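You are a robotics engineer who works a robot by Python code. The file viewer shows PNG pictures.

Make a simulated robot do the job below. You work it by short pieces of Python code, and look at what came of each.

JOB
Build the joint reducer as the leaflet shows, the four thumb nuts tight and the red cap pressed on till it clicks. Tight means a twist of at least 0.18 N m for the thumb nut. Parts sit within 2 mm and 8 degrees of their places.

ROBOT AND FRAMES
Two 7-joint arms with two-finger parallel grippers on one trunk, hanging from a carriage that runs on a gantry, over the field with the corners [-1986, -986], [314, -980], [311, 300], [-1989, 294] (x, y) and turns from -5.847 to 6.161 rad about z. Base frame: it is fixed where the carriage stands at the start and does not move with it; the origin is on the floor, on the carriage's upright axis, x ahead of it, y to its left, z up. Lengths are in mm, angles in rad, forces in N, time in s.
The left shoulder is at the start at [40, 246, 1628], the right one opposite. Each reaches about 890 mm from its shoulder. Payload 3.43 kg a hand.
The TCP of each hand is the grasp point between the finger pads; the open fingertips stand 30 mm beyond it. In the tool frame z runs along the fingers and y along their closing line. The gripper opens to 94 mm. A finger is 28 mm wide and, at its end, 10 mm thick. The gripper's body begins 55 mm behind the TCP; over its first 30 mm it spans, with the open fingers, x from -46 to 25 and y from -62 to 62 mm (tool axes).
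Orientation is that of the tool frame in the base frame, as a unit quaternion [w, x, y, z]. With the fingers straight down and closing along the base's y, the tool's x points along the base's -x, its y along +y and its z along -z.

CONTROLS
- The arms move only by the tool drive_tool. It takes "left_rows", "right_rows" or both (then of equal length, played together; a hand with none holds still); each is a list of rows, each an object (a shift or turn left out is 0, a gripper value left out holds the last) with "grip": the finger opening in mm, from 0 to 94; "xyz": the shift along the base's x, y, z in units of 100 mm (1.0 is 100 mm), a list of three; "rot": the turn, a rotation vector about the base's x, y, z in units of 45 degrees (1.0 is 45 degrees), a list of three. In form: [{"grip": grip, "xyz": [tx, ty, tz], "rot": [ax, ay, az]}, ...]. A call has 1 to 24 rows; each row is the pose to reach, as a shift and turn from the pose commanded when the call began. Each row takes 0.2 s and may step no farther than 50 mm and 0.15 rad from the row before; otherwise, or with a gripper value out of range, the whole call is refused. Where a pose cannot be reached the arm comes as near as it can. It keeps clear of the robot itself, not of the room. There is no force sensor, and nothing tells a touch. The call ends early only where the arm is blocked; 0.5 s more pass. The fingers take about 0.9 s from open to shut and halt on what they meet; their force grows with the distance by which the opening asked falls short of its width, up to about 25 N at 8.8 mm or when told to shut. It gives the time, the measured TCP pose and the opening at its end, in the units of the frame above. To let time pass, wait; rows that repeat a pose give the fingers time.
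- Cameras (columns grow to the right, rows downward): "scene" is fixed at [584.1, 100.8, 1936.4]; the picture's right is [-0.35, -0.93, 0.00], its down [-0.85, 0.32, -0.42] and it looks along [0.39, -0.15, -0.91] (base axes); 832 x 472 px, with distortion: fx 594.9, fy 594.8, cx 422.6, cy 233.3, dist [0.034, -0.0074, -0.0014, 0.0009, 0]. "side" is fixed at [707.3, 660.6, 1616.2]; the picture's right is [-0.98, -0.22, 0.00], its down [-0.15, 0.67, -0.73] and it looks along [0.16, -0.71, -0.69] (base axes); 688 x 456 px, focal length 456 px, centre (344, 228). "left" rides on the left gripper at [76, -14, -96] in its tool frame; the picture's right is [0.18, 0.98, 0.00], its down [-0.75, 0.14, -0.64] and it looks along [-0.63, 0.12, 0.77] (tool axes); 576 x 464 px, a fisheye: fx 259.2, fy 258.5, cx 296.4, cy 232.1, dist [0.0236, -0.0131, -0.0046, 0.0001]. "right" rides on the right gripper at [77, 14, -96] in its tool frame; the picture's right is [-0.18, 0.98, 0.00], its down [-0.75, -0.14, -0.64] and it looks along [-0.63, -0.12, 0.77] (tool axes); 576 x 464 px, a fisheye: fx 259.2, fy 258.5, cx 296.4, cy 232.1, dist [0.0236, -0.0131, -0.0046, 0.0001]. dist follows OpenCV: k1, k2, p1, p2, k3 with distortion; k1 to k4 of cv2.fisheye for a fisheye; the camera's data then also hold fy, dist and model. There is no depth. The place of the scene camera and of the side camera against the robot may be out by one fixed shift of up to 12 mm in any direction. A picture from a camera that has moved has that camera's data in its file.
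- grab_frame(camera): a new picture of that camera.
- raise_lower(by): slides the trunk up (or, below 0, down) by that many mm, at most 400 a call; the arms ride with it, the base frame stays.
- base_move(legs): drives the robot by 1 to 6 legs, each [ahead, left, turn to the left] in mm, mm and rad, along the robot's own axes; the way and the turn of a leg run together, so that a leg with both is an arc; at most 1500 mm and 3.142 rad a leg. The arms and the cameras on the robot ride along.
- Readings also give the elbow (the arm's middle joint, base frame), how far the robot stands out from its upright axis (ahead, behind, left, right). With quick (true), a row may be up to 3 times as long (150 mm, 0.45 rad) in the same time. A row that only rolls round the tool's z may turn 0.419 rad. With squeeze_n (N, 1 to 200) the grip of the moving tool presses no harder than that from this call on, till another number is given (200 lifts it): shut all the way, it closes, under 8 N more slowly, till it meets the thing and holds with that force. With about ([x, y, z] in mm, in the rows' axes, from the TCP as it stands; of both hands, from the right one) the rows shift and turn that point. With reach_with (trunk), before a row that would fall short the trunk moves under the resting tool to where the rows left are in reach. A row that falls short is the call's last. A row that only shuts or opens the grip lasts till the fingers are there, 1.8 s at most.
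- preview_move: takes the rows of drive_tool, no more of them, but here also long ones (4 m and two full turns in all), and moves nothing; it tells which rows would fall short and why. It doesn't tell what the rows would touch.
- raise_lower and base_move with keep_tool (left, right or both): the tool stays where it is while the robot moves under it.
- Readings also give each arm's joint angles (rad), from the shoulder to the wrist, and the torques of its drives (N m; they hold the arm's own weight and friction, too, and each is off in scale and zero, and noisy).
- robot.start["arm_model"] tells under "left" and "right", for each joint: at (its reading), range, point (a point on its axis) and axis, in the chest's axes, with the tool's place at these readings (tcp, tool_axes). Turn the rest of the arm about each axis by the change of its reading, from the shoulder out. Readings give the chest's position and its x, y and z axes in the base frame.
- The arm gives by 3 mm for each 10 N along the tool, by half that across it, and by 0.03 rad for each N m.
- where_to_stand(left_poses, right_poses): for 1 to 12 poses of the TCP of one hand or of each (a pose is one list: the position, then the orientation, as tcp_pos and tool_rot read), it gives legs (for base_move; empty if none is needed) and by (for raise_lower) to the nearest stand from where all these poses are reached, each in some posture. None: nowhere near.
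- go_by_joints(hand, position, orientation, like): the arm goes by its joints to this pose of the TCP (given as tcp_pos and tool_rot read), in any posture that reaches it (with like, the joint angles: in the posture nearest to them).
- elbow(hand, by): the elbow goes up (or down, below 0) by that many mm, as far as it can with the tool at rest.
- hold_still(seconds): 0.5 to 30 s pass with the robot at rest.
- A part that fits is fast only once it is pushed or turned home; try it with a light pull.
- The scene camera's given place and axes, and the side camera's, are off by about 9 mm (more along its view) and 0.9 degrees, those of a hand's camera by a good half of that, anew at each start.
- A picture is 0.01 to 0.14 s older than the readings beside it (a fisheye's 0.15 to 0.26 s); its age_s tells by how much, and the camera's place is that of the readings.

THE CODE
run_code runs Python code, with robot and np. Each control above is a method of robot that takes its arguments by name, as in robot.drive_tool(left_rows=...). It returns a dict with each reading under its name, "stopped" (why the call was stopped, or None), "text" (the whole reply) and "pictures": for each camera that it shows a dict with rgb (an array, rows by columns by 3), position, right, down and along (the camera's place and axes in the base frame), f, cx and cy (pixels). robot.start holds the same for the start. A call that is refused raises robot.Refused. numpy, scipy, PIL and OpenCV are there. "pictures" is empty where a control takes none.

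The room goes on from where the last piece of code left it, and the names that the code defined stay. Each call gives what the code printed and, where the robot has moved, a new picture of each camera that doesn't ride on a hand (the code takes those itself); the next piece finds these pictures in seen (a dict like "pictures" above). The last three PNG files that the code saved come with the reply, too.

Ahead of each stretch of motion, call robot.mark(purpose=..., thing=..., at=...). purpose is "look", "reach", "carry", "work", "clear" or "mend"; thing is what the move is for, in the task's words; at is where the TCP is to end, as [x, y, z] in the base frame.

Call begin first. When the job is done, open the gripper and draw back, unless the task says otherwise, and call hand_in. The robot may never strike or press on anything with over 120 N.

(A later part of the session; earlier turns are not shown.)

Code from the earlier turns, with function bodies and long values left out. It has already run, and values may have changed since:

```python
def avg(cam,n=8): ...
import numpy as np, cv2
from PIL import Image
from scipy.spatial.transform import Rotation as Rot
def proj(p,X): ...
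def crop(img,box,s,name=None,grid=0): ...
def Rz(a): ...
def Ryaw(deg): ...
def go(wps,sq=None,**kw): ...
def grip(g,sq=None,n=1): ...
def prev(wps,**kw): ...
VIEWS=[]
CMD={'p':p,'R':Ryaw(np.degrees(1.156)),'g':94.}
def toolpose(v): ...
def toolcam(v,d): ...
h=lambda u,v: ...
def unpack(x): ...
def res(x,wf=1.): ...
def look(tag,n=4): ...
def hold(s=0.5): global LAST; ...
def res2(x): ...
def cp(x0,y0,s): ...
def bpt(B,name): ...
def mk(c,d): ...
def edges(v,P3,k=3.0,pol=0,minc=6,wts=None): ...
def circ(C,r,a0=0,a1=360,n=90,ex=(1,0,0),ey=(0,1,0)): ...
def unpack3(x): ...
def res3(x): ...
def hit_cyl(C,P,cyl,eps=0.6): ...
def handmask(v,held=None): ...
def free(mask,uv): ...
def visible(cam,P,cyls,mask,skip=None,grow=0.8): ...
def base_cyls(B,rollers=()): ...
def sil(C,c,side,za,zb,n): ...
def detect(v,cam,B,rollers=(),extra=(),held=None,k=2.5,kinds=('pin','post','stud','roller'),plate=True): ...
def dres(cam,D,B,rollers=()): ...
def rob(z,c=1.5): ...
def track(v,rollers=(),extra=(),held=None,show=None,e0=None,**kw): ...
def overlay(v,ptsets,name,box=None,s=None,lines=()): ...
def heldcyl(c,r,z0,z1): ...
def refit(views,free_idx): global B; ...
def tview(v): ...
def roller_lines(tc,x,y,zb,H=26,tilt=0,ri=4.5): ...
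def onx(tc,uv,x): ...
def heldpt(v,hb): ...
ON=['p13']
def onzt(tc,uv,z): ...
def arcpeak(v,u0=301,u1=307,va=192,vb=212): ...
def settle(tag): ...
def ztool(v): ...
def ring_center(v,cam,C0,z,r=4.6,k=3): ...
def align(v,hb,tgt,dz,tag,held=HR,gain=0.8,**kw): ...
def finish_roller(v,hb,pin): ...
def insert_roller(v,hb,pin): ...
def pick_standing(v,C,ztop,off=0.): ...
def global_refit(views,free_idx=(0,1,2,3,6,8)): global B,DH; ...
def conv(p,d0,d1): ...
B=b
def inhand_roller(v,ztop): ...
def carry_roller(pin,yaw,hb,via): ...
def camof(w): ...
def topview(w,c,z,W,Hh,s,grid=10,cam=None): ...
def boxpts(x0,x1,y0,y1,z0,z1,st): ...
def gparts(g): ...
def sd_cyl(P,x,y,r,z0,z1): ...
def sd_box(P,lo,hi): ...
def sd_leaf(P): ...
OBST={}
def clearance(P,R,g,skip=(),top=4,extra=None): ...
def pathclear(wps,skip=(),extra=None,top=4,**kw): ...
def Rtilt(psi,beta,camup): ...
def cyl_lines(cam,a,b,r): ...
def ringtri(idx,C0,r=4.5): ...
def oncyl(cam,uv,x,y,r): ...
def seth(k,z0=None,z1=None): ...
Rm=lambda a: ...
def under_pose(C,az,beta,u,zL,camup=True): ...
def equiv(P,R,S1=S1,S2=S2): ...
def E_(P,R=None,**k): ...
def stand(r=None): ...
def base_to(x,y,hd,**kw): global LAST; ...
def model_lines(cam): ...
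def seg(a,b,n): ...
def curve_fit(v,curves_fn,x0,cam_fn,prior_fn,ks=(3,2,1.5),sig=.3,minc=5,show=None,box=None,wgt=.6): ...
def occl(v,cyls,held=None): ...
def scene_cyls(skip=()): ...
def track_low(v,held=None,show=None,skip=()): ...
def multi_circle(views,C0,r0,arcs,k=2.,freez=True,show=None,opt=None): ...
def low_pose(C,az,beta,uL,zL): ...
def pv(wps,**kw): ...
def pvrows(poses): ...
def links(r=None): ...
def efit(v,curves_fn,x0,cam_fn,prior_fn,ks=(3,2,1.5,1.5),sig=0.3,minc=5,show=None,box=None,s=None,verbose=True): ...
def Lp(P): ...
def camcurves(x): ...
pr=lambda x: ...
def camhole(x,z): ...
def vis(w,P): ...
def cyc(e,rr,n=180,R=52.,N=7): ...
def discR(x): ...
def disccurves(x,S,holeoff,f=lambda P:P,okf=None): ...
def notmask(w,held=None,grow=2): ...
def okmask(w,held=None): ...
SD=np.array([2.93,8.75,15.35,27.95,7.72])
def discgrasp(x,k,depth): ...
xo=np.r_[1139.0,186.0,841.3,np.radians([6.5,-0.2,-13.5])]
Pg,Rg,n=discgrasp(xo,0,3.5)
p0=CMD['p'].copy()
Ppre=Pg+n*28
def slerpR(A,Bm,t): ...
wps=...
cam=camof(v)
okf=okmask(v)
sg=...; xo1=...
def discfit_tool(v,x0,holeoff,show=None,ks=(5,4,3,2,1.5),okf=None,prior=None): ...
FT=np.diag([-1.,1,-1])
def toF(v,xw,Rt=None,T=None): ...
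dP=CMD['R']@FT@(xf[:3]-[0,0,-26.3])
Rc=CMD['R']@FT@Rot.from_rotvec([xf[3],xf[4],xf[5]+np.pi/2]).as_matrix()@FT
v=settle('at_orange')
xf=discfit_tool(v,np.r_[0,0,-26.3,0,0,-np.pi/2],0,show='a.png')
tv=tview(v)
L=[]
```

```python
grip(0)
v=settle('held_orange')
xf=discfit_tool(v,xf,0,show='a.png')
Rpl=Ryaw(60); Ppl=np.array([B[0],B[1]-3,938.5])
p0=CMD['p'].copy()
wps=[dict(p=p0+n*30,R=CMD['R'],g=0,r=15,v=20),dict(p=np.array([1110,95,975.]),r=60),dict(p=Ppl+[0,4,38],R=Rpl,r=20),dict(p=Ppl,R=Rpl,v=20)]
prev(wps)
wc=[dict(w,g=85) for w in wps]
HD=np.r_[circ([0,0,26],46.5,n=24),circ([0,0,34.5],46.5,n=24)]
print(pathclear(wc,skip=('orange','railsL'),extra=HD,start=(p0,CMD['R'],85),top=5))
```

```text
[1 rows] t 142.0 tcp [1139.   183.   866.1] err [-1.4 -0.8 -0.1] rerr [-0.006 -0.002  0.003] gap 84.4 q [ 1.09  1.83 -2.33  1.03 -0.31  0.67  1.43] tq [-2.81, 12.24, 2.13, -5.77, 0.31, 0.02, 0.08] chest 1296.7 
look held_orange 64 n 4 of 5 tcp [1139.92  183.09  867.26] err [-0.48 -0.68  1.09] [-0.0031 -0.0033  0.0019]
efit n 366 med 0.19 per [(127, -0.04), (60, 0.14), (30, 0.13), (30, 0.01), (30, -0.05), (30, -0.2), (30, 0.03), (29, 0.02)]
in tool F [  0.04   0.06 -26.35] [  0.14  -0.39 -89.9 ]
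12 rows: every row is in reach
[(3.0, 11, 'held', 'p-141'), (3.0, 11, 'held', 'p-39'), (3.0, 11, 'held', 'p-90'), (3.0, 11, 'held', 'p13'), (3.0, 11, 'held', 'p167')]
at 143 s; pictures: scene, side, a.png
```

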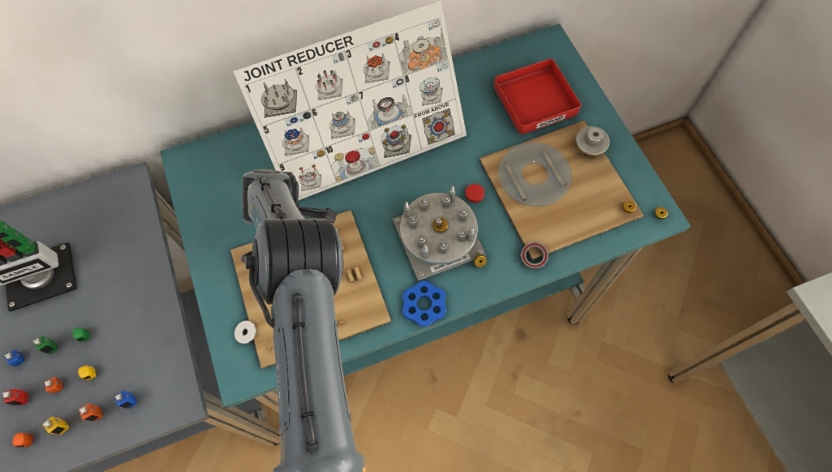

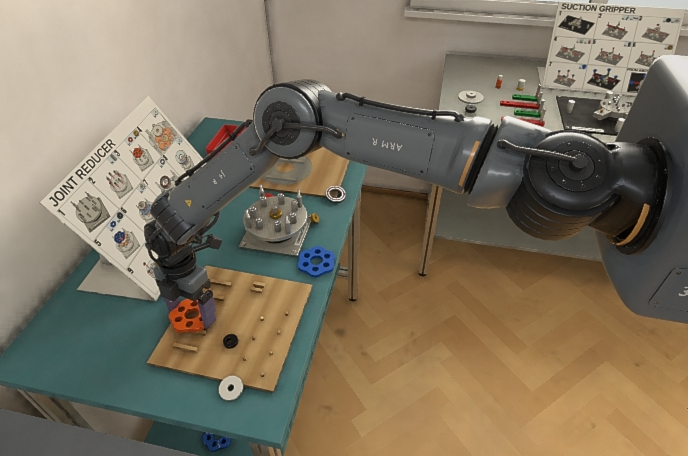

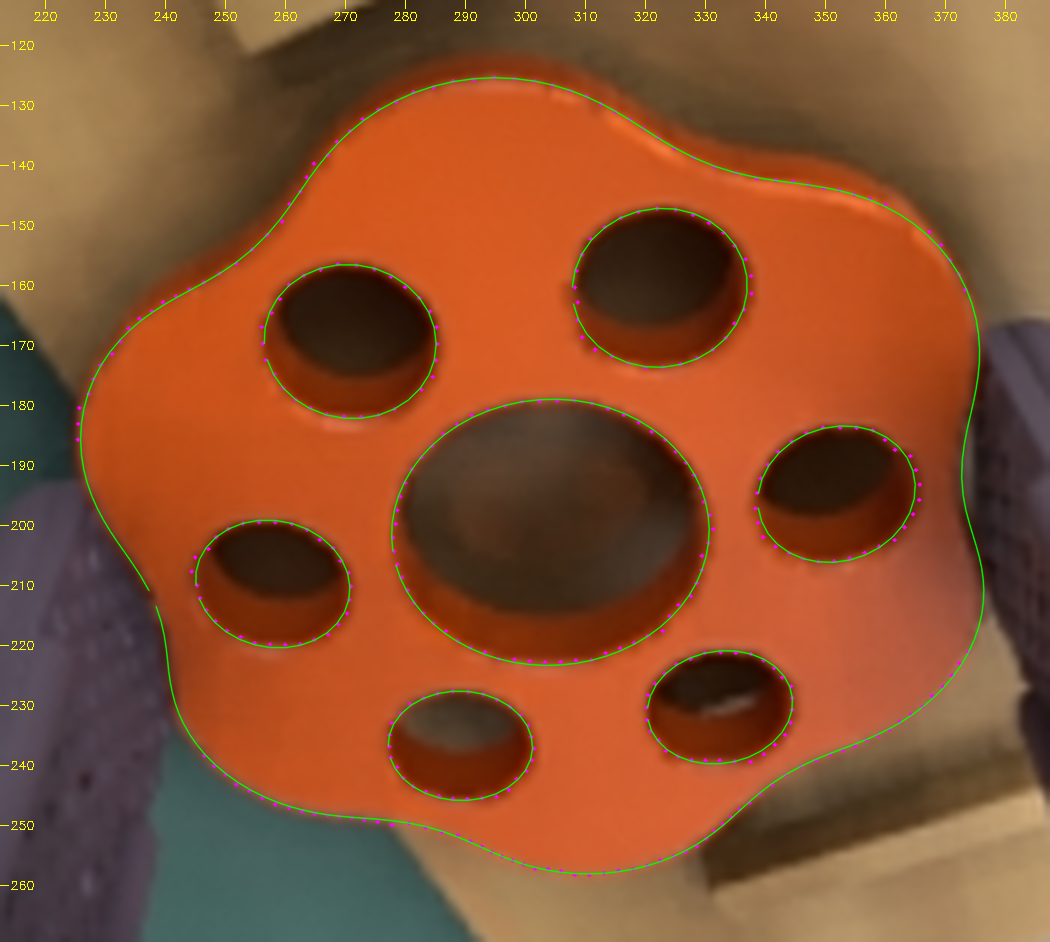

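```python
robot.mark(purpose='carry',thing='orange disc',at=[round(B[0],1),round(B[1]-3,1),932.0])
wps[-1]['p']=Ppl+[0,-0.5,1.0]
go(wps,vend=4)
OBST.pop('orange',None)
v=settle('hov_orange')
xf=discfit_tool(v,xf,0)
HD=np.r_[circ([0,0,26],47.5,n=24),circ([0,0,34.5],47.5,n=24)]
track(v,rollers=ON,held=HD,show='a.png')
def discworld(v,xf,th=8.0):
    RFw=v['TR']@FT; Rd=RFw@discR(xf); c=v['T']+RFw@xf[:3]
    n=Rd[:,2]; yaw=np.degrees(np.arctan2(Rd[1,0],Rd[0,0]))
    b=c-n*th
    print('disc bottom',(b-[B[0],B[1],0]).round(2),'tilt n',np.degrees(n[:2]).round(2),'yaw',round(yaw,2),'tip z',(v['T'][2]-30).round(2),'tool-cmd',(v['T']-CMD['p']).round(2))
    return b,n,yaw
b,nn,yaw=discworld(v,xf)
crop(v['rgb'],(150,60,460,320),3.6,'b.png')
```

```text
[12 rows] t 145.4 tcp [1054.1 -111.3  940. ] err [1.4 0.1 0.5] rerr [-0.003 -0.002  0.003] gap 84.4 q [ 1.12  2.31 -2.51  1.13 -0.36  0.72  1.25] tq [-12.84, 9.06, 1.3, -6.1, 0.13, -0.04, 0.09] chest 1294.8 
look hov_orange 65 n 4 of 5 tcp [1054.64 -109.97  940.17] err [1.91 1.38 0.67] [ 0.0014 -0.0038  0.0026]
efit n 347 med 0.23 per [(110, -0.07), (59, 0.27), (30, 0.09), (30, 0.13), (30, 0.1), (29, 0.14), (30, -0.23), (29, -0.04)]
in tool F [ -0.1    0.02 -26.28] [  0.01  -0.4  -89.96]
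track hov_orange e [ 0.   -0.73 -0.54] [ 0.0006 -0.0001 -0.0001] n 123 med 0.16 tool [1054.64 -110.7   939.63]
disc bottom [  2.01  -2.81 905.36] tilt n [-0.41 -0.46] yaw -29.81 tip z 909.63 tool-cmd [1.92 0.66 0.13]
at 146 s; pictures: scene, side, a.png, b.png
```

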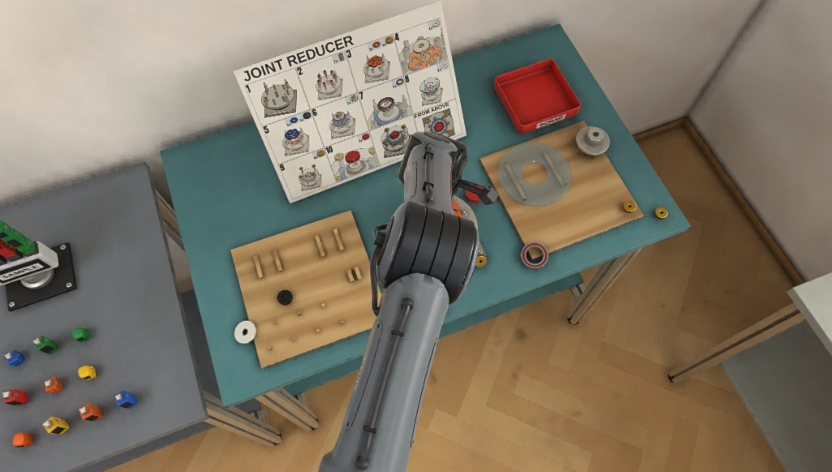

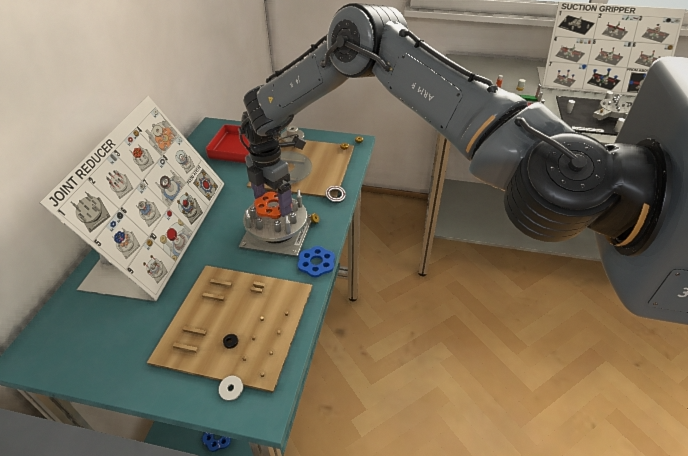

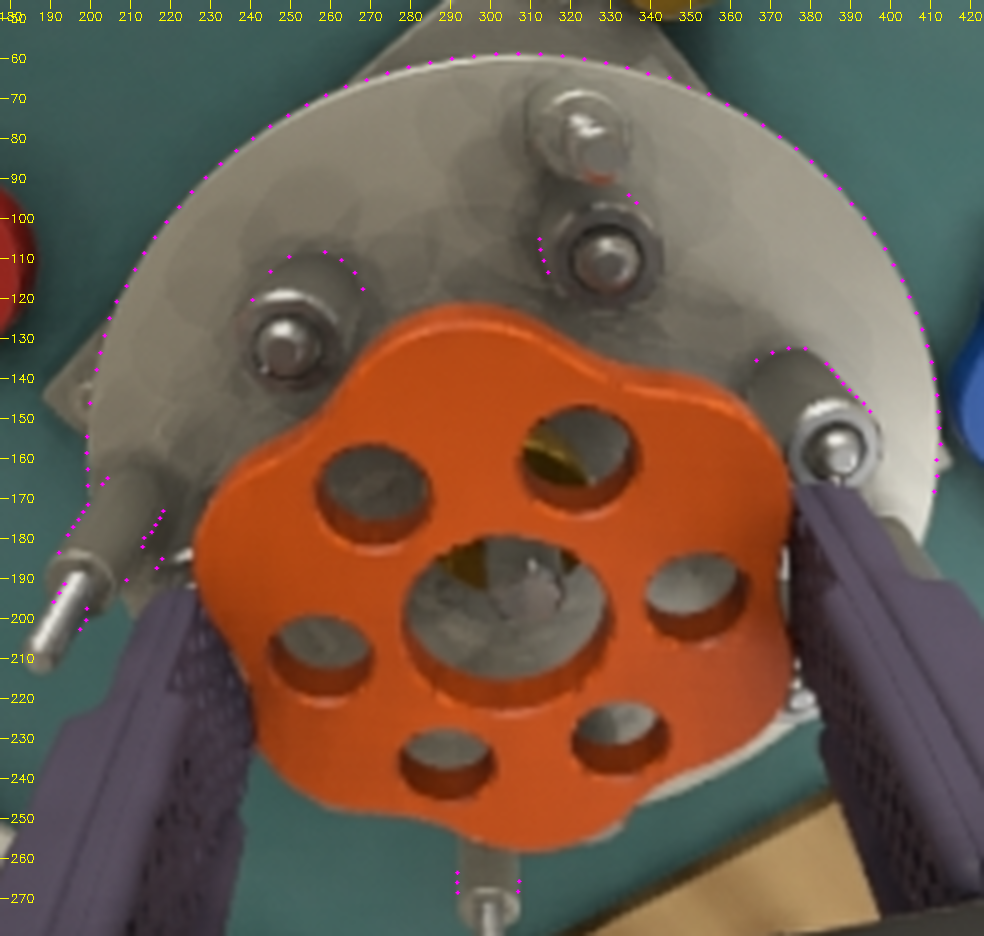

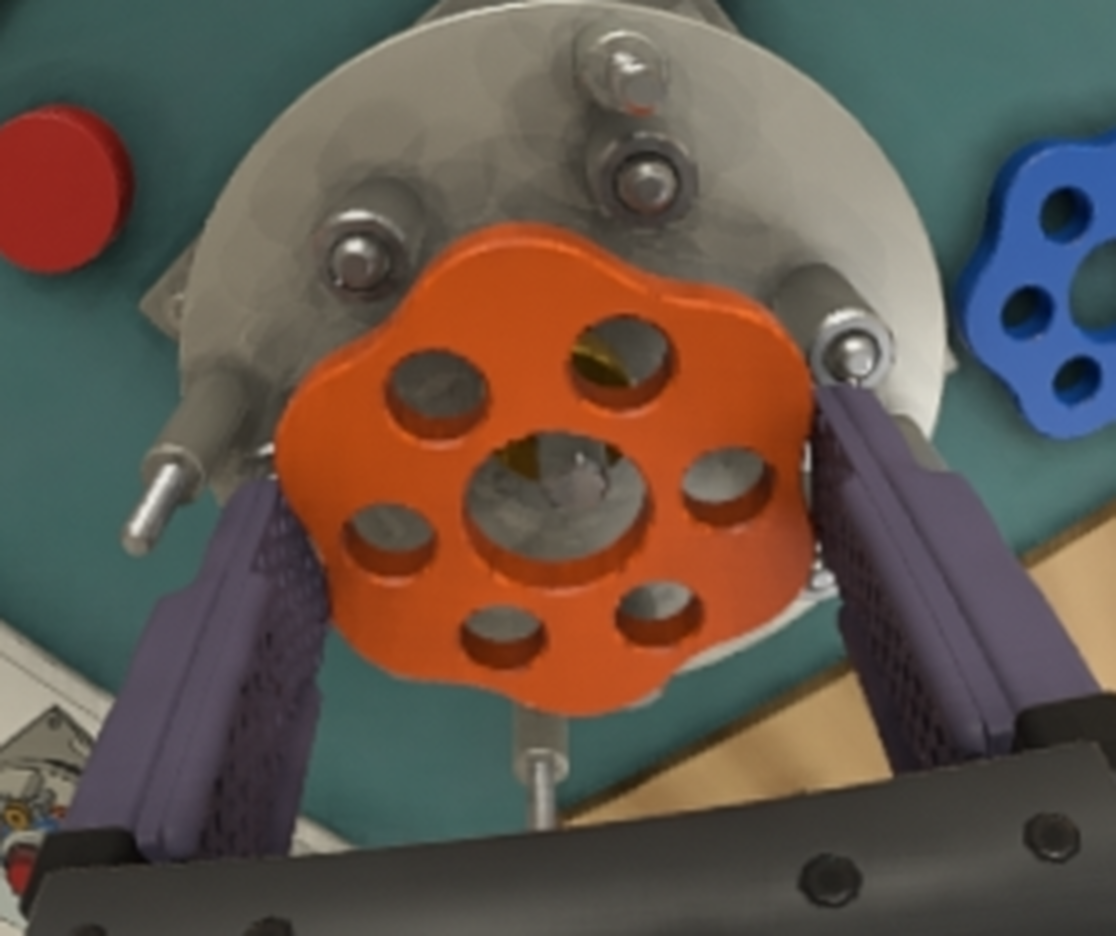

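```python
def disc_align(b,nn,yaw,tgt,yaw_t,dz,gain=0.9,g2=0.8):
    rv_=np.array([nn[1],-nn[0],np.radians(yaw_t-yaw)])*g2
    Rn=Rot.from_rotvec(rv_).as_matrix()@CMD['R']
    arm=b-v['T']
    dp=np.r_[(np.array(tgt)-b[:2])*gain,dz]-np.cross(rv_,arm)*[1,1,0]
    print('dp',dp.round(2),'rot',np.degrees(rv_).round(2))
    return dict(p=CMD['p']+dp,R=Rn,v=5)
tg=[B[0],B[1]-3]
go([disc_align(b,nn,yaw,tg,-30,-4.5)],vend=3)
v=settle('al_orange'); xf=discfit_tool(v,xf,0); track(v,rollers=ON,held=HD); b,nn,yaw=discworld(v,xf)
```

```text
dp [-1.62  0.05 -4.5 ] rot [-0.37  0.33 -0.15]
[1 rows] t 146.5 tcp [1052.2 -111.   934.2] err [ 1.1  0.3 -0.8] rerr [-0.001  0.004 -0.002] gap 84.4 q [ 1.13  2.3  -2.53  1.12 -0.37  0.72  1.25] tq [-13.01, 8.74, 1.09, -7.14, 0.29, 0.11, 0.04] chest 1294.8 
look al_orange 66 n 4 of 5 tcp [1052.57 -112.27  934.3 ] err [ 1.47 -0.96 -0.7 ] [-0.0004  0.0022 -0.0028]
efit n 350 med 0.2 per [(111, -0.02), (60, 0.24), (30, 0.06), (30, 0.04), (30, 0.12), (30, 0.05), (29, -0.18), (30, -0.01)]
in tool F [ -0.09   0.01 -26.3 ] [  0.12  -0.25 -89.94]
track al_orange e [0.45 0.59 0.79] [ 0.0019  0.0007 -0.0012] n 124 med 0.15 tool [1053.03 -111.68  935.09]
disc bottom [ -0.05  -4.03 900.79] tilt n [0.47 0.01] yaw -30.33 tip z 905.09 tool-cmd [ 1.92 -0.38  0.09]
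at 147 s; pictures: scene, side
```

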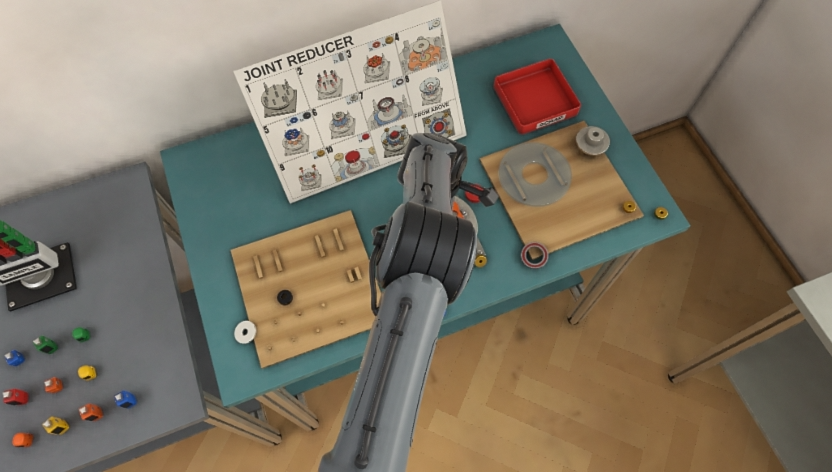

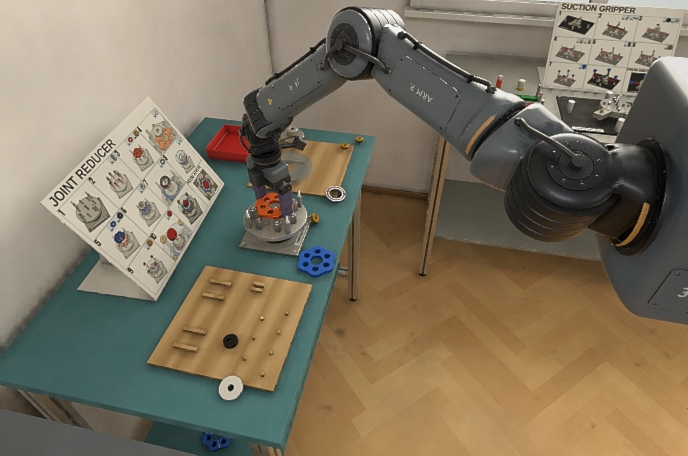

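```python
p0=CMD['p'].copy()
go([dict(p=p0+[0,1.0,-1.0],v=2),dict(p=p0+[0,1.0,-3.3],v=2.5)],vend=2)
v=settle('in_orange'); xf=discfit_tool(v,xf,0); track(v,rollers=ON,held=HD); b,nn,yaw=discworld(v,xf)
crop(v['rgb'],(170,70,440,290),4.2,'a.png')
```

```text
[2 rows] t 147.5 tcp [1052.  -110.9  933.8] err [ 0.9 -0.6  2.1] rerr [-0.004 -0.    -0.002] gap 84.4 q [ 1.13  2.31 -2.52  1.13 -0.37  0.71  1.25] tq [-11.46, 8.12, 0.8, -5.87, 0.26, 0.36, 0.13] chest 1294.9 
look in_orange 67 n 4 of 5 tcp [1051.49 -110.29  934.34] err [0.38 0.02 2.64] [-0.0013 -0.0016 -0.0036]
efit n 353 med 0.21 per [(114, -0.02), (60, 0.26), (30, 0.05), (30, 0.04), (30, 0.1), (30, 0.04), (30, -0.2), (29, -0.01)]
in tool F [ -0.16   0.01 -26.21] [  0.17  -0.14 -89.91]
track in_orange e [ 1.27 -1.33  0.44] [ 0.0009 -0.0001 -0.0006] n 125 med 0.15 tool [1052.75 -111.62  934.79]
disc bottom [ -0.21  -4.1  900.58] tilt n [0.31 0.18] yaw -30.3 tip z 904.79 tool-cmd [ 1.65 -1.31  3.09]
at 148 s; pictures: scene, side, a.png
```

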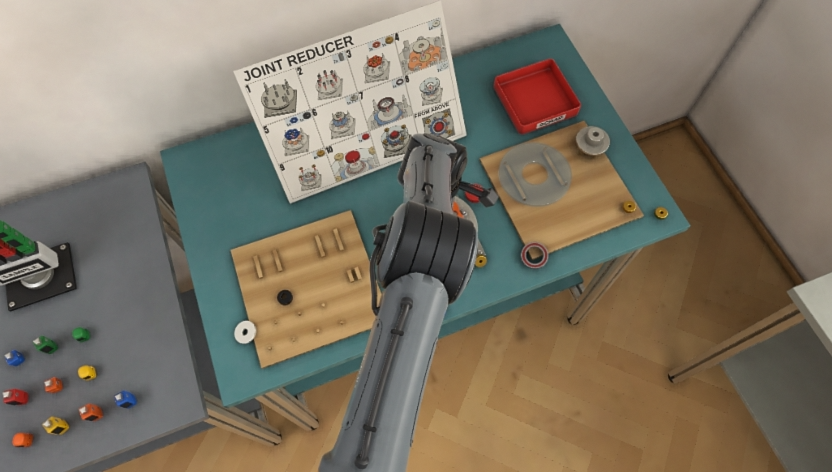

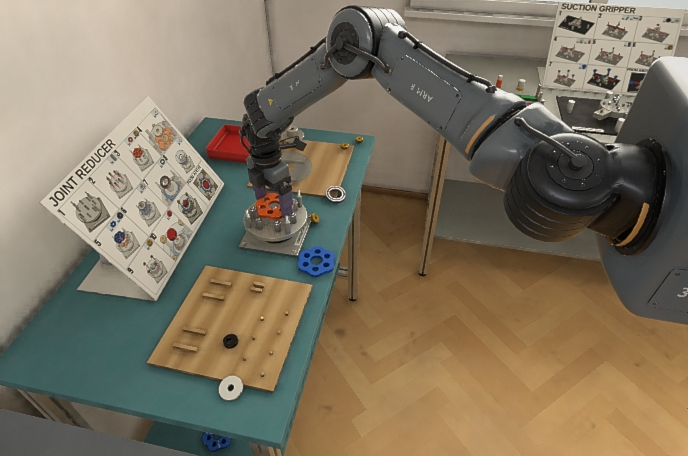

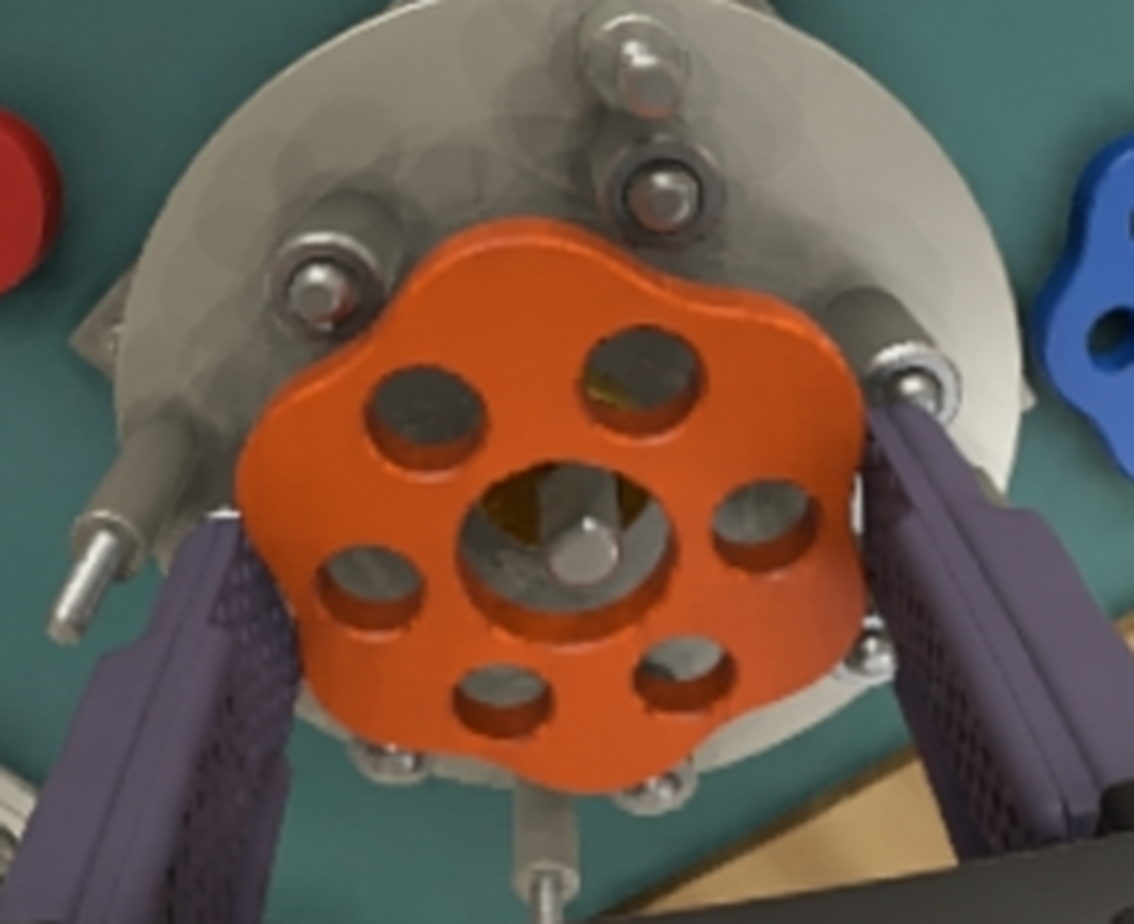

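```python
print(B)
w=VIEWS[64]; tv=tview(w); xf64=discfit_tool(w,xf,0)
Rd=discR(xf64)
def thc(x):
    C=[]; T=lambda P:(xf64[:3]+P@Rd.T)*[-1,1,-1]
    # camera lies at disc-frame azimuth -90 -> far side is +90
    C.append(T(circ([0,0,-x[0]],SD[2],40,150,30)))
    for k in range(6):
        a=np.radians(60*k); C.append(T(circ([SD[3]*np.cos(a),SD[3]*np.sin(a),-x[0]],SD[4],60,130,12)))
    return C
t,sg=efit(w,thc,[8.5],lambda x:tv,lambda x:np.r_[0.0],ks=(2.5,2,1.5),minc=2,show='a.png',box=(225,115,385,265),s=7)
print('thickness',t,sg)
cam=camof(v)
L=[]
for k in ON:
    c=bpt(B,k+':b'); L+=[proj(cam,circ(c+[0,0,26],8,0,360.01,40)),proj(cam,circ(c+[0,0,28],3,0,360.01,30))]
overlay(v,[L[0][:1]],'b.png',box=(220,85,410,200),s=6.5,lines=L)
```

```text
[1052.72184326 -107.85681493    0.001       873.09214582   78.           52.           28.           69.           33.           52.            3.95          6.            3.        ]
efit n 366 med 0.19 per [(127, -0.04), (60, 0.12), (30, 0.15), (30, 0.01), (30, -0.05), (30, -0.21), (30, 0.03), (29, 0.02)]
in tool F [  0.03   0.07 -26.34] [  0.14  -0.36 -89.91]
efit n 93 med 0.09 per [(29, 0.04), (12, 0.08), (12, -0.2), (5, 0.23), (12, -0.0), (12, -0.02), (11, -0.07)]
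thickness [8.5411715] [0.0556308]
at 148 s; pictures: a.png, b.png
```

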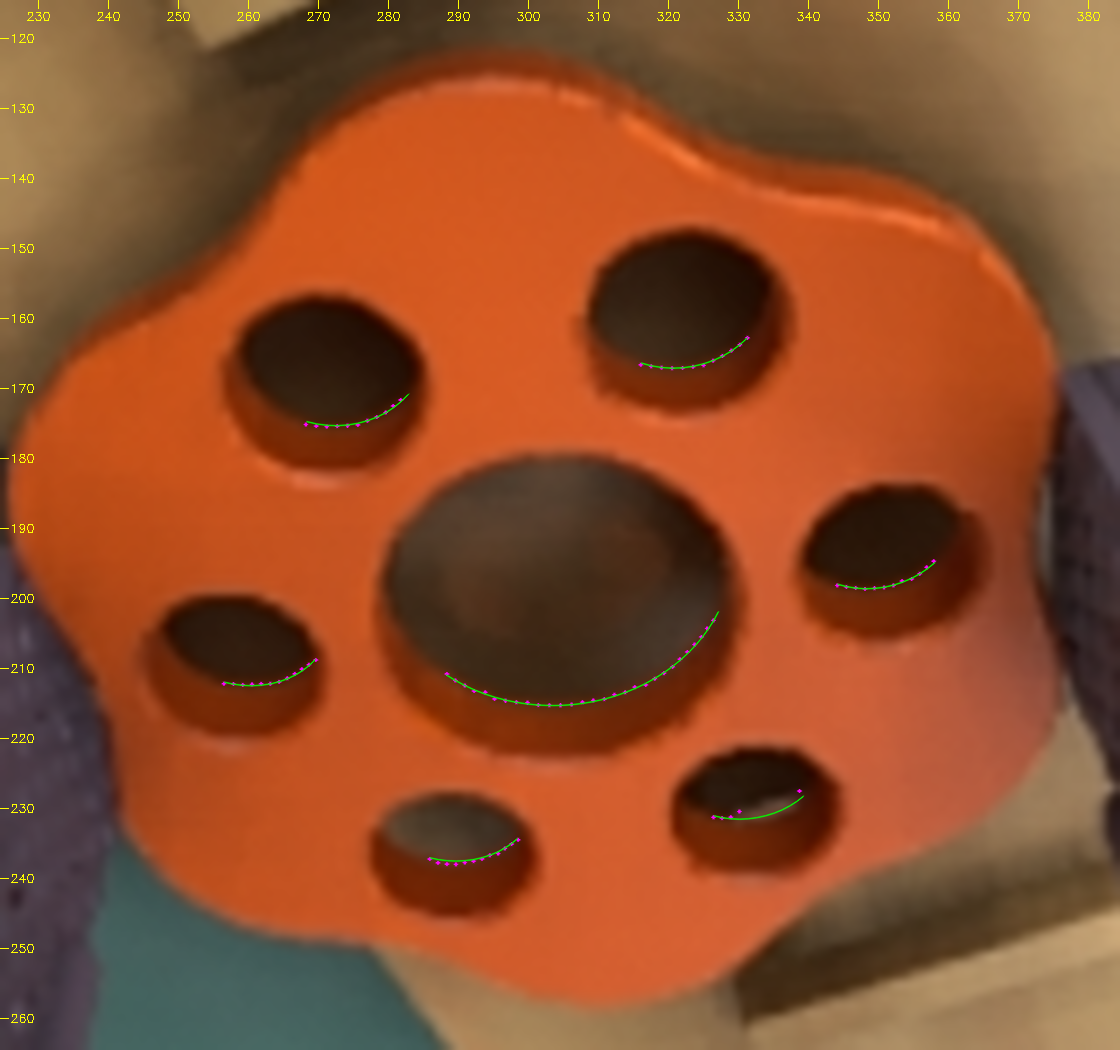

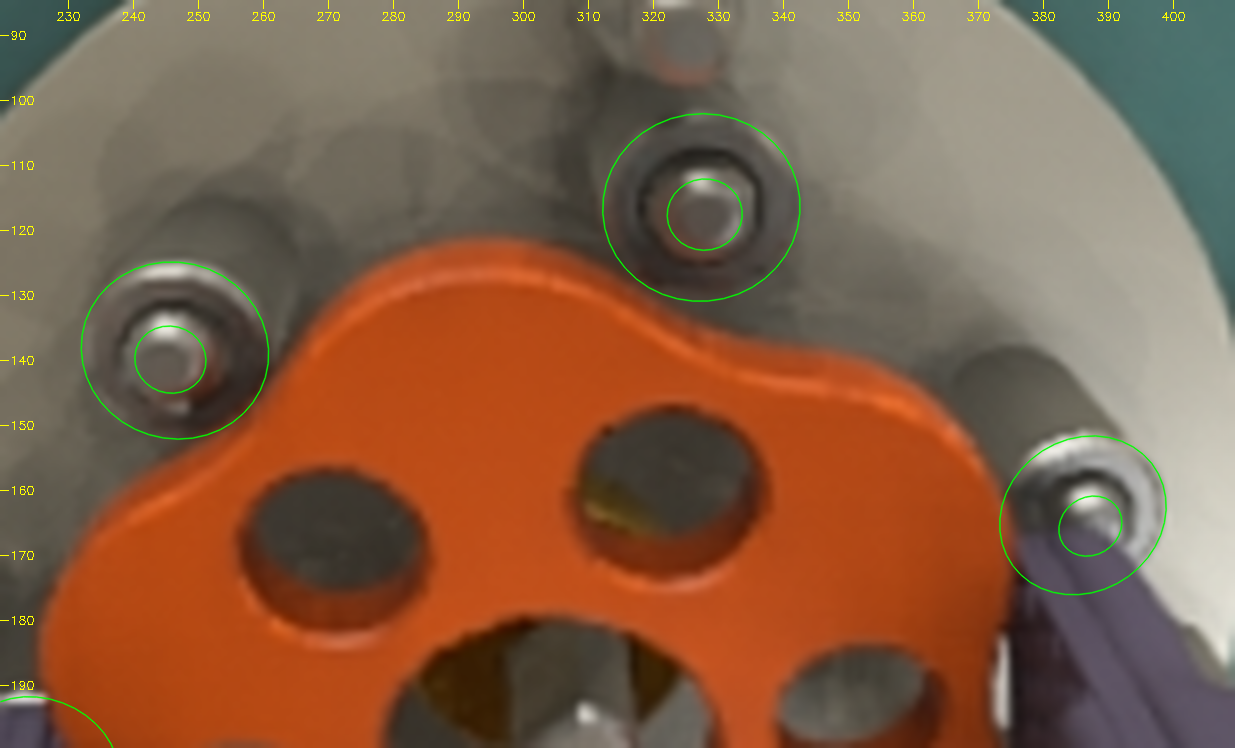

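```python
p0=CMD['p'].copy()
go([dict(p=p0+[0.1,1.2,0.3],v=2)],vend=2)
v=settle('in_orange2'); xf=discfit_tool(v,xf,0); track(v,rollers=ON,held=HD); b,nn,yaw=discworld(v,xf,9.25)
crop(v['rgb'],(170,70,440,290),4.2,'a.png')
```

```text
[1 rows] t 148.5 tcp [1052.  -110.6  933.8] err [ 0.8 -1.5  1.8] rerr [-0.006  0.001 -0.002] gap 84.4 q [ 1.13  2.31 -2.52  1.13 -0.37  0.71  1.25] tq [-11.36, 7.34, 2.06, -4.25, 0.55, -0.19, 0.11] chest 1294.8 
look in_orange2 68 n 4 of 5 tcp [1052.69 -110.24  933.56] err [ 1.49 -1.13  1.56] [-0.0062  0.0004 -0.007 ]
efit n 354 med 0.21 per [(114, -0.03), (60, 0.26), (30, 0.1), (30, 0.05), (30, 0.11), (30, 0.02), (30, -0.28), (30, -0.01)]
in tool F [ -0.13   0.01 -26.27] [  0.18  -0.2  -89.91]
track in_orange2 e [ 0.21 -0.9   1.23] [ 0.0014  0.0006 -0.0005] n 122 med 0.16 tool [1052.9  -111.14  934.78]
disc bottom [ -0.14  -3.74 899.26] tilt n [0.44 0.38] yaw -30.49 tip z 904.78 tool-cmd [ 1.69 -2.03  2.78]
at 149 s; pictures: scene, side, a.png
```

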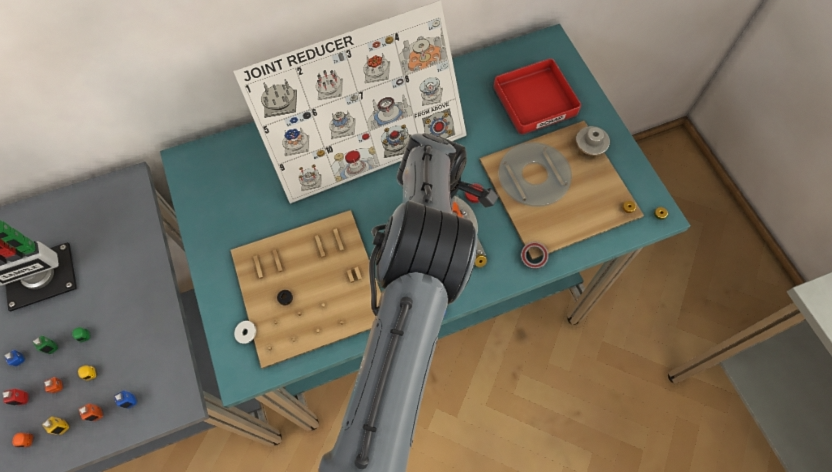

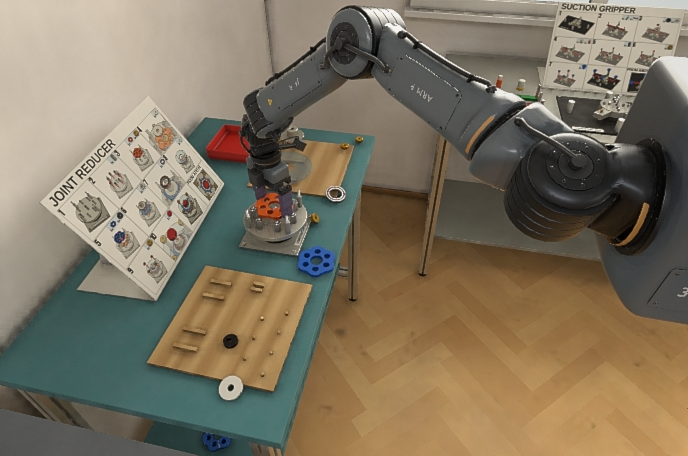

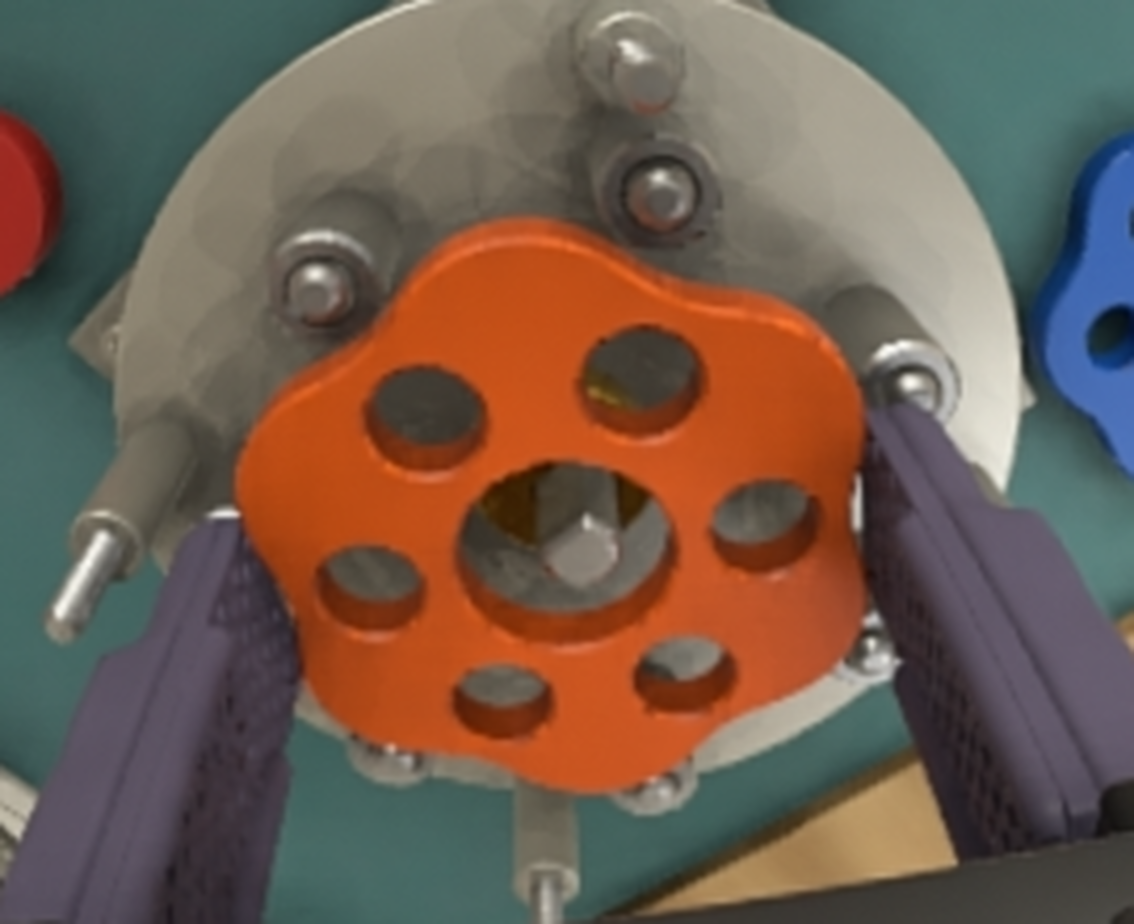

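```python
def gaps(c,yaw,SDx=None):
    S=SD if SDx is None else SDx
    o=cyc(S[0],S[1],1440)@Rz(yaw).T if abs(Rz(90)[0,0])<1e-6 else None
    o=o[:,:2]+c
    return {k:float((np.linalg.norm(o-(bpt(B,k+':b')[:2]-B[:2]),axis=1).min()-8).round(2)) for k in sorted(ON,key=lambda s:int(s[1:]))}
print(Rz(90).round(2))
print('ideal',gaps([0,-2.93],-30))
print('in1',gaps([-0.21,-4.1],-30.3))
print('in2',gaps([-0.14,-3.74],-30.49))
# roller positions from this view
cam=camof(v); cam['rgbf']=v['rgbf']
for k in ('p-90','p-141','p167'):
    c=bpt(B,k+':b')
    okf=lambda p,P: okmask(v,np.r_[cyc(SD[0],SD[1]-0.6,60)@discR(xf).T*[-1,1,-1]+[0,0,26],cyc(SD[0],SD[1]-0.6,60)@discR(xf).T*[-1,1,-1]+[0,0,35]][:1])(p,P)
    x,sg=efit(v,lambda x:[circ([c[0]+x[0],c[1]+x[1],898.8],x[2],n=40)],[0,0,5.0],lambda x:cam,lambda x:np.r_[x[:2]/1.0],ks=(1.5,1.5),minc=3,verbose=False)
    print(k,x.round(2))
Image.fromarray(topview(v,B[:2],899,130,130,8)).save('a.png')
```

```text
[[-0.45 -0.89  0.  ]
 [ 0.89 -0.45  0.  ]
 [ 0.    0.    1.  ]]
Traceback (most recent call last):
  File "code113", line 7, in <module>
    print('ideal',gaps([0,-2.93],-30))
                  ~~~~^^^^^^^^^^^^^^^
  File "code113", line 4, in gaps
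    o=o[:,:2]+c
      ~^^^^^^
TypeError: 'NoneType' object is not subscriptable
at 149 s; pictures: none, as the robot has not moved
```

```python
def gaps(c,yaw,SDx=None):
    S=SD if SDx is None else SDx
    o=cyc(S[0],S[1],1440)@Rz(np.radians(yaw)).T
    o=o[:,:2]+c
    return {k:float((np.linalg.norm(o-(bpt(B,k+':b')[:2]-B[:2]),axis=1).min()-8).round(2)) for k in sorted(ON,key=lambda s:int(s[1:]))}
print('ideal',gaps([0,-2.93],-30))
print('in1',gaps([-0.21,-4.1],-30.3))
print('in2',gaps([-0.14,-3.74],-30.49))
cam=camof(v); cam['rgbf']=v['rgbf']
for k in ('p-90','p-141'):
    c=bpt(B,k+':b')
    x,sg=efit(v,lambda x:[circ([c[0]+x[0],c[1]+x[1],898.8],x[2],n=40)],[0,0,5.3],lambda x:cam,lambda x:np.r_[x[:2]/1.0],ks=(1.5,1.5),minc=3,verbose=False)
    print(k,x.round(2))
Image.fromarray(topview(v,B[:2],899,130,130,8)).save('a.png')
# in-place side and scene crops
ps=avg('side'); 
print(type(ps))
```

```text
ideal {'p-141': 0.73, 'p-90': 0.75, 'p-39': 0.77, 'p13': 0.77, 'p64': 0.76, 'p116': 0.74, 'p167': 0.73}
in1 {'p-141': 0.12, 'p-90': -0.43, 'p-39': 0.72, 'p13': 1.67, 'p64': 1.96, 'p116': 1.76, 'p167': 1.12}
in2 {'p-141': 0.23, 'p-90': -0.08, 'p-39': 0.81, 'p13': 1.46, 'p64': 1.62, 'p116': 1.42, 'p167': 0.93}
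p-90 [ 0.09 -0.24  4.66]
p-141 [-0.26 -0.43  4.92]
<class 'dict'>
at 149 s; pictures: a.png
```

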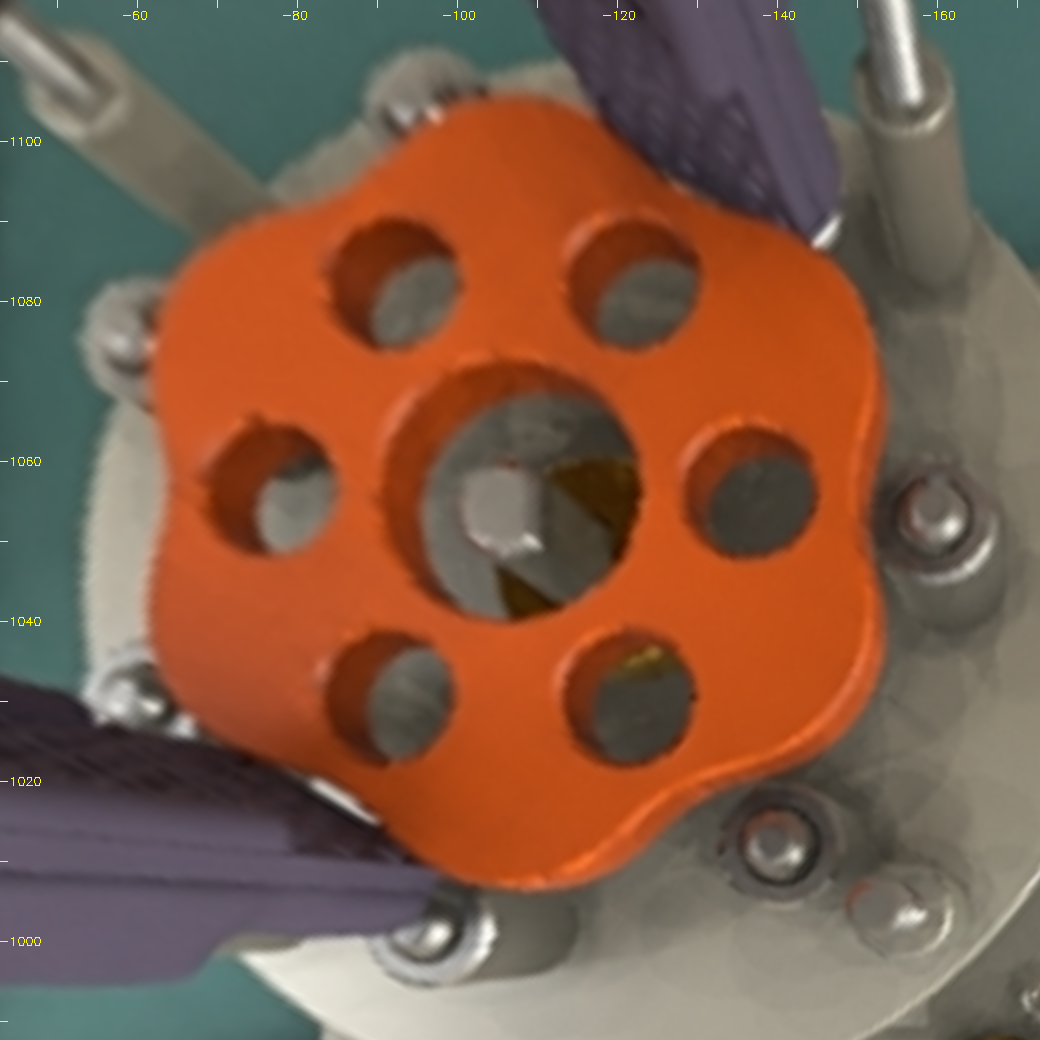

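```python
p0=CMD['p'].copy()
go([dict(p=p0+[0,-0.5,2.9],v=3)],vend=3)
v=settle('in_orange3'); xf=discfit_tool(v,xf,0); track(v,rollers=ON,held=HD); b,nn,yaw=discworld(v,xf,9.25)
print(gaps(b[:2]-B[:2],yaw))
```

```text
[1 rows] t 149.7 tcp [1052.8 -109.6  934.4] err [ 1.6  0.  -0.5] rerr [-0.001  0.004 -0.002] gap 84.4 q [ 1.12  2.31 -2.52  1.13 -0.37  0.72  1.25] tq [-13.02, 9.74, 1.55, -6.45, 0.19, 0.02, 0.13] chest 1294.7 
look in_orange3 69 n 4 of 5 tcp [1052.25 -109.33  934.56] err [ 1.04  0.27 -0.34] [ 0.001   0.0026 -0.0048]
efit n 354 med 0.22 per [(114, -0.03), (60, 0.24), (30, 0.04), (30, 0.06), (30, 0.05), (30, 0.04), (30, -0.25), (30, -0.01)]
in tool F [ -0.16   0.01 -26.23] [  0.22  -0.2  -89.87]
track in_orange3 e [ 0.07 -0.41  0.98] [ 0.0001 -0.0002  0.0009] n 125 med 0.17 tool [1052.32 -109.74  935.55]
disc bottom [ -0.8   -2.16 900.07] tilt n [0.56 0.03] yaw -30.25 tip z 905.55 tool-cmd [ 1.11 -0.13  0.65]
{'p-141': 0.11, 'p-90': 1.46, 'p-39': 1.82, 'p13': 1.11, 'p64': 0.32, 'p116': -0.26, 'p167': -0.41}
at 150 s; pictures: scene, side
```

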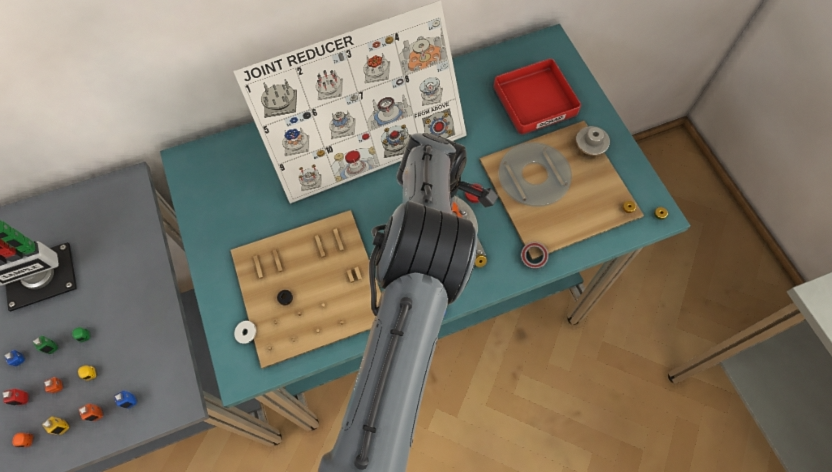

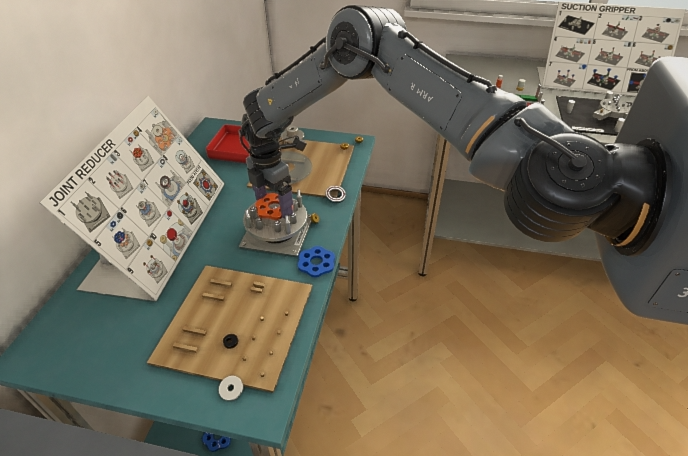

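```python
go([disc_align(b,nn,yaw,[B[0],B[1]-2.95],-30,0.0,gain=1.0,g2=0.7)],vend=3)
v=settle('in_orange4'); xf=discfit_tool(v,xf,0); track(v,rollers=ON,held=HD); b,nn,yaw=discworld(v,xf,9.25)
print(gaps(b[:2]-B[:2],yaw))
```

```text
dp [ 0.55 -0.8   0.  ] rot [ 0.02 -0.39  0.17]
[1 rows] t 150.8 tcp [1052.5 -110.4  934.6] err [ 0.7  0.  -0.3] rerr [-0.004  0.002  0.004] gap 84.4 q [ 1.12  2.31 -2.52  1.14 -0.37  0.7   1.24] tq [-12.98, 9.22, 0.92, -6.67, 0.23, -0.04, 0.03] chest 1294.8 
look in_orange4 70 n 4 of 5 tcp [1051.53 -110.37  934.9 ] err [-0.23  0.04  0.  ] [-0.003   0.0023  0.0026]
efit n 352 med 0.21 per [(114, -0.04), (60, 0.23), (30, 0.13), (30, 0.06), (30, 0.06), (29, 0.04), (29, -0.24), (30, 0.0)]
in tool F [ -0.08   0.03 -26.34] [  0.08  -0.22 -89.97]
track in_orange4 e [ 1.01 -0.81  0.49] [ 0.0006 -0.     -0.0006] n 124 med 0.16 tool [1052.54 -111.18  935.39]
disc bottom [ -0.29  -3.64 899.8 ] tilt n [0.03 0.26] yaw -29.83 tip z 905.39 tool-cmd [ 0.78 -0.77  0.49]
{'p-141': 0.3, 'p-90': 0.03, 'p-39': 0.8, 'p13': 1.35, 'p64': 1.51, 'p116': 1.35, 'p167': 0.93}
at 151 s; pictures: scene, side
```

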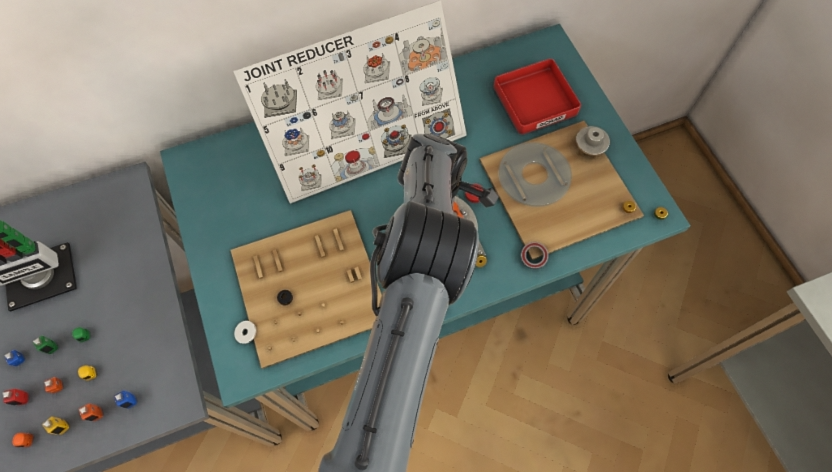

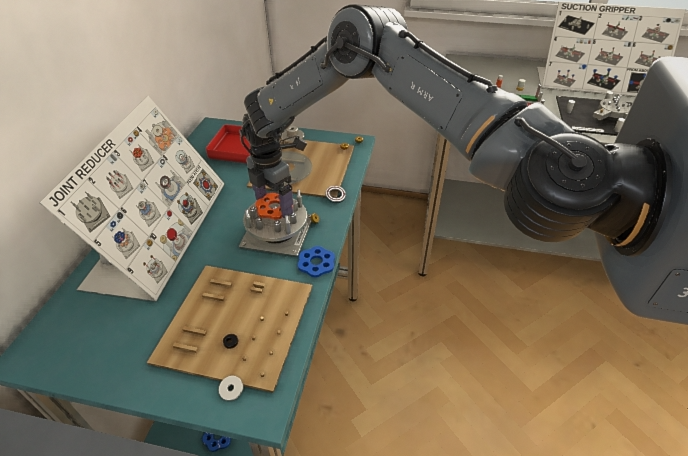

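```python
p0=CMD['p'].copy()
go([dict(p=p0+[0.3,0.65,0],v=1.0),dict(p=p0+[0.3,0.65,-3.3],v=2.5)],vend=2)
v=settle('in_orange5'); xf=discfit_tool(v,xf,0); track(v,rollers=ON,held=HD); b,nn,yaw=discworld(v,xf,9.25)
print(gaps(b[:2]-B[:2],yaw))
```

```text
[3 rows] t 151.9 tcp [1053.  -109.5  933.5] err [0.9 0.3 1.9] rerr [-0.004  0.007  0.002] gap 84.4 q [ 1.13  2.31 -2.52  1.13 -0.37  0.71  1.24] tq [-11.19, 7.61, 0.87, -6.01, 0.24, -0.37, 0.04] chest 1294.9 
look in_orange5 71 n 4 of 5 tcp [1051.26 -110.47  933.22] err [-0.8  -0.71  1.62] [-0.0024  0.0047  0.0032]
efit n 352 med 0.22 per [(112, -0.02), (60, 0.25), (30, 0.09), (30, 0.04), (30, 0.08), (30, 0.03), (30, -0.25), (30, 0.01)]
in tool F [ -0.13   0.01 -26.27] [  0.2   -0.19 -89.91]
track in_orange5 e [ 1.27 -0.64  1.45] [ 0.0006 -0.0003 -0.0015] n 121 med 0.18 tool [1052.54 -111.11  934.68]
disc bottom [ -0.39  -3.6  899.16] tilt n [0.26 0.19] yaw -29.79 tip z 904.68 tool-cmd [ 0.48 -1.35  3.08]
{'p-141': 0.23, 'p-90': 0.08, 'p-39': 0.89, 'p13': 1.4, 'p64': 1.49, 'p116': 1.28, 'p167': 0.83}
at 152 s; pictures: scene, side
```

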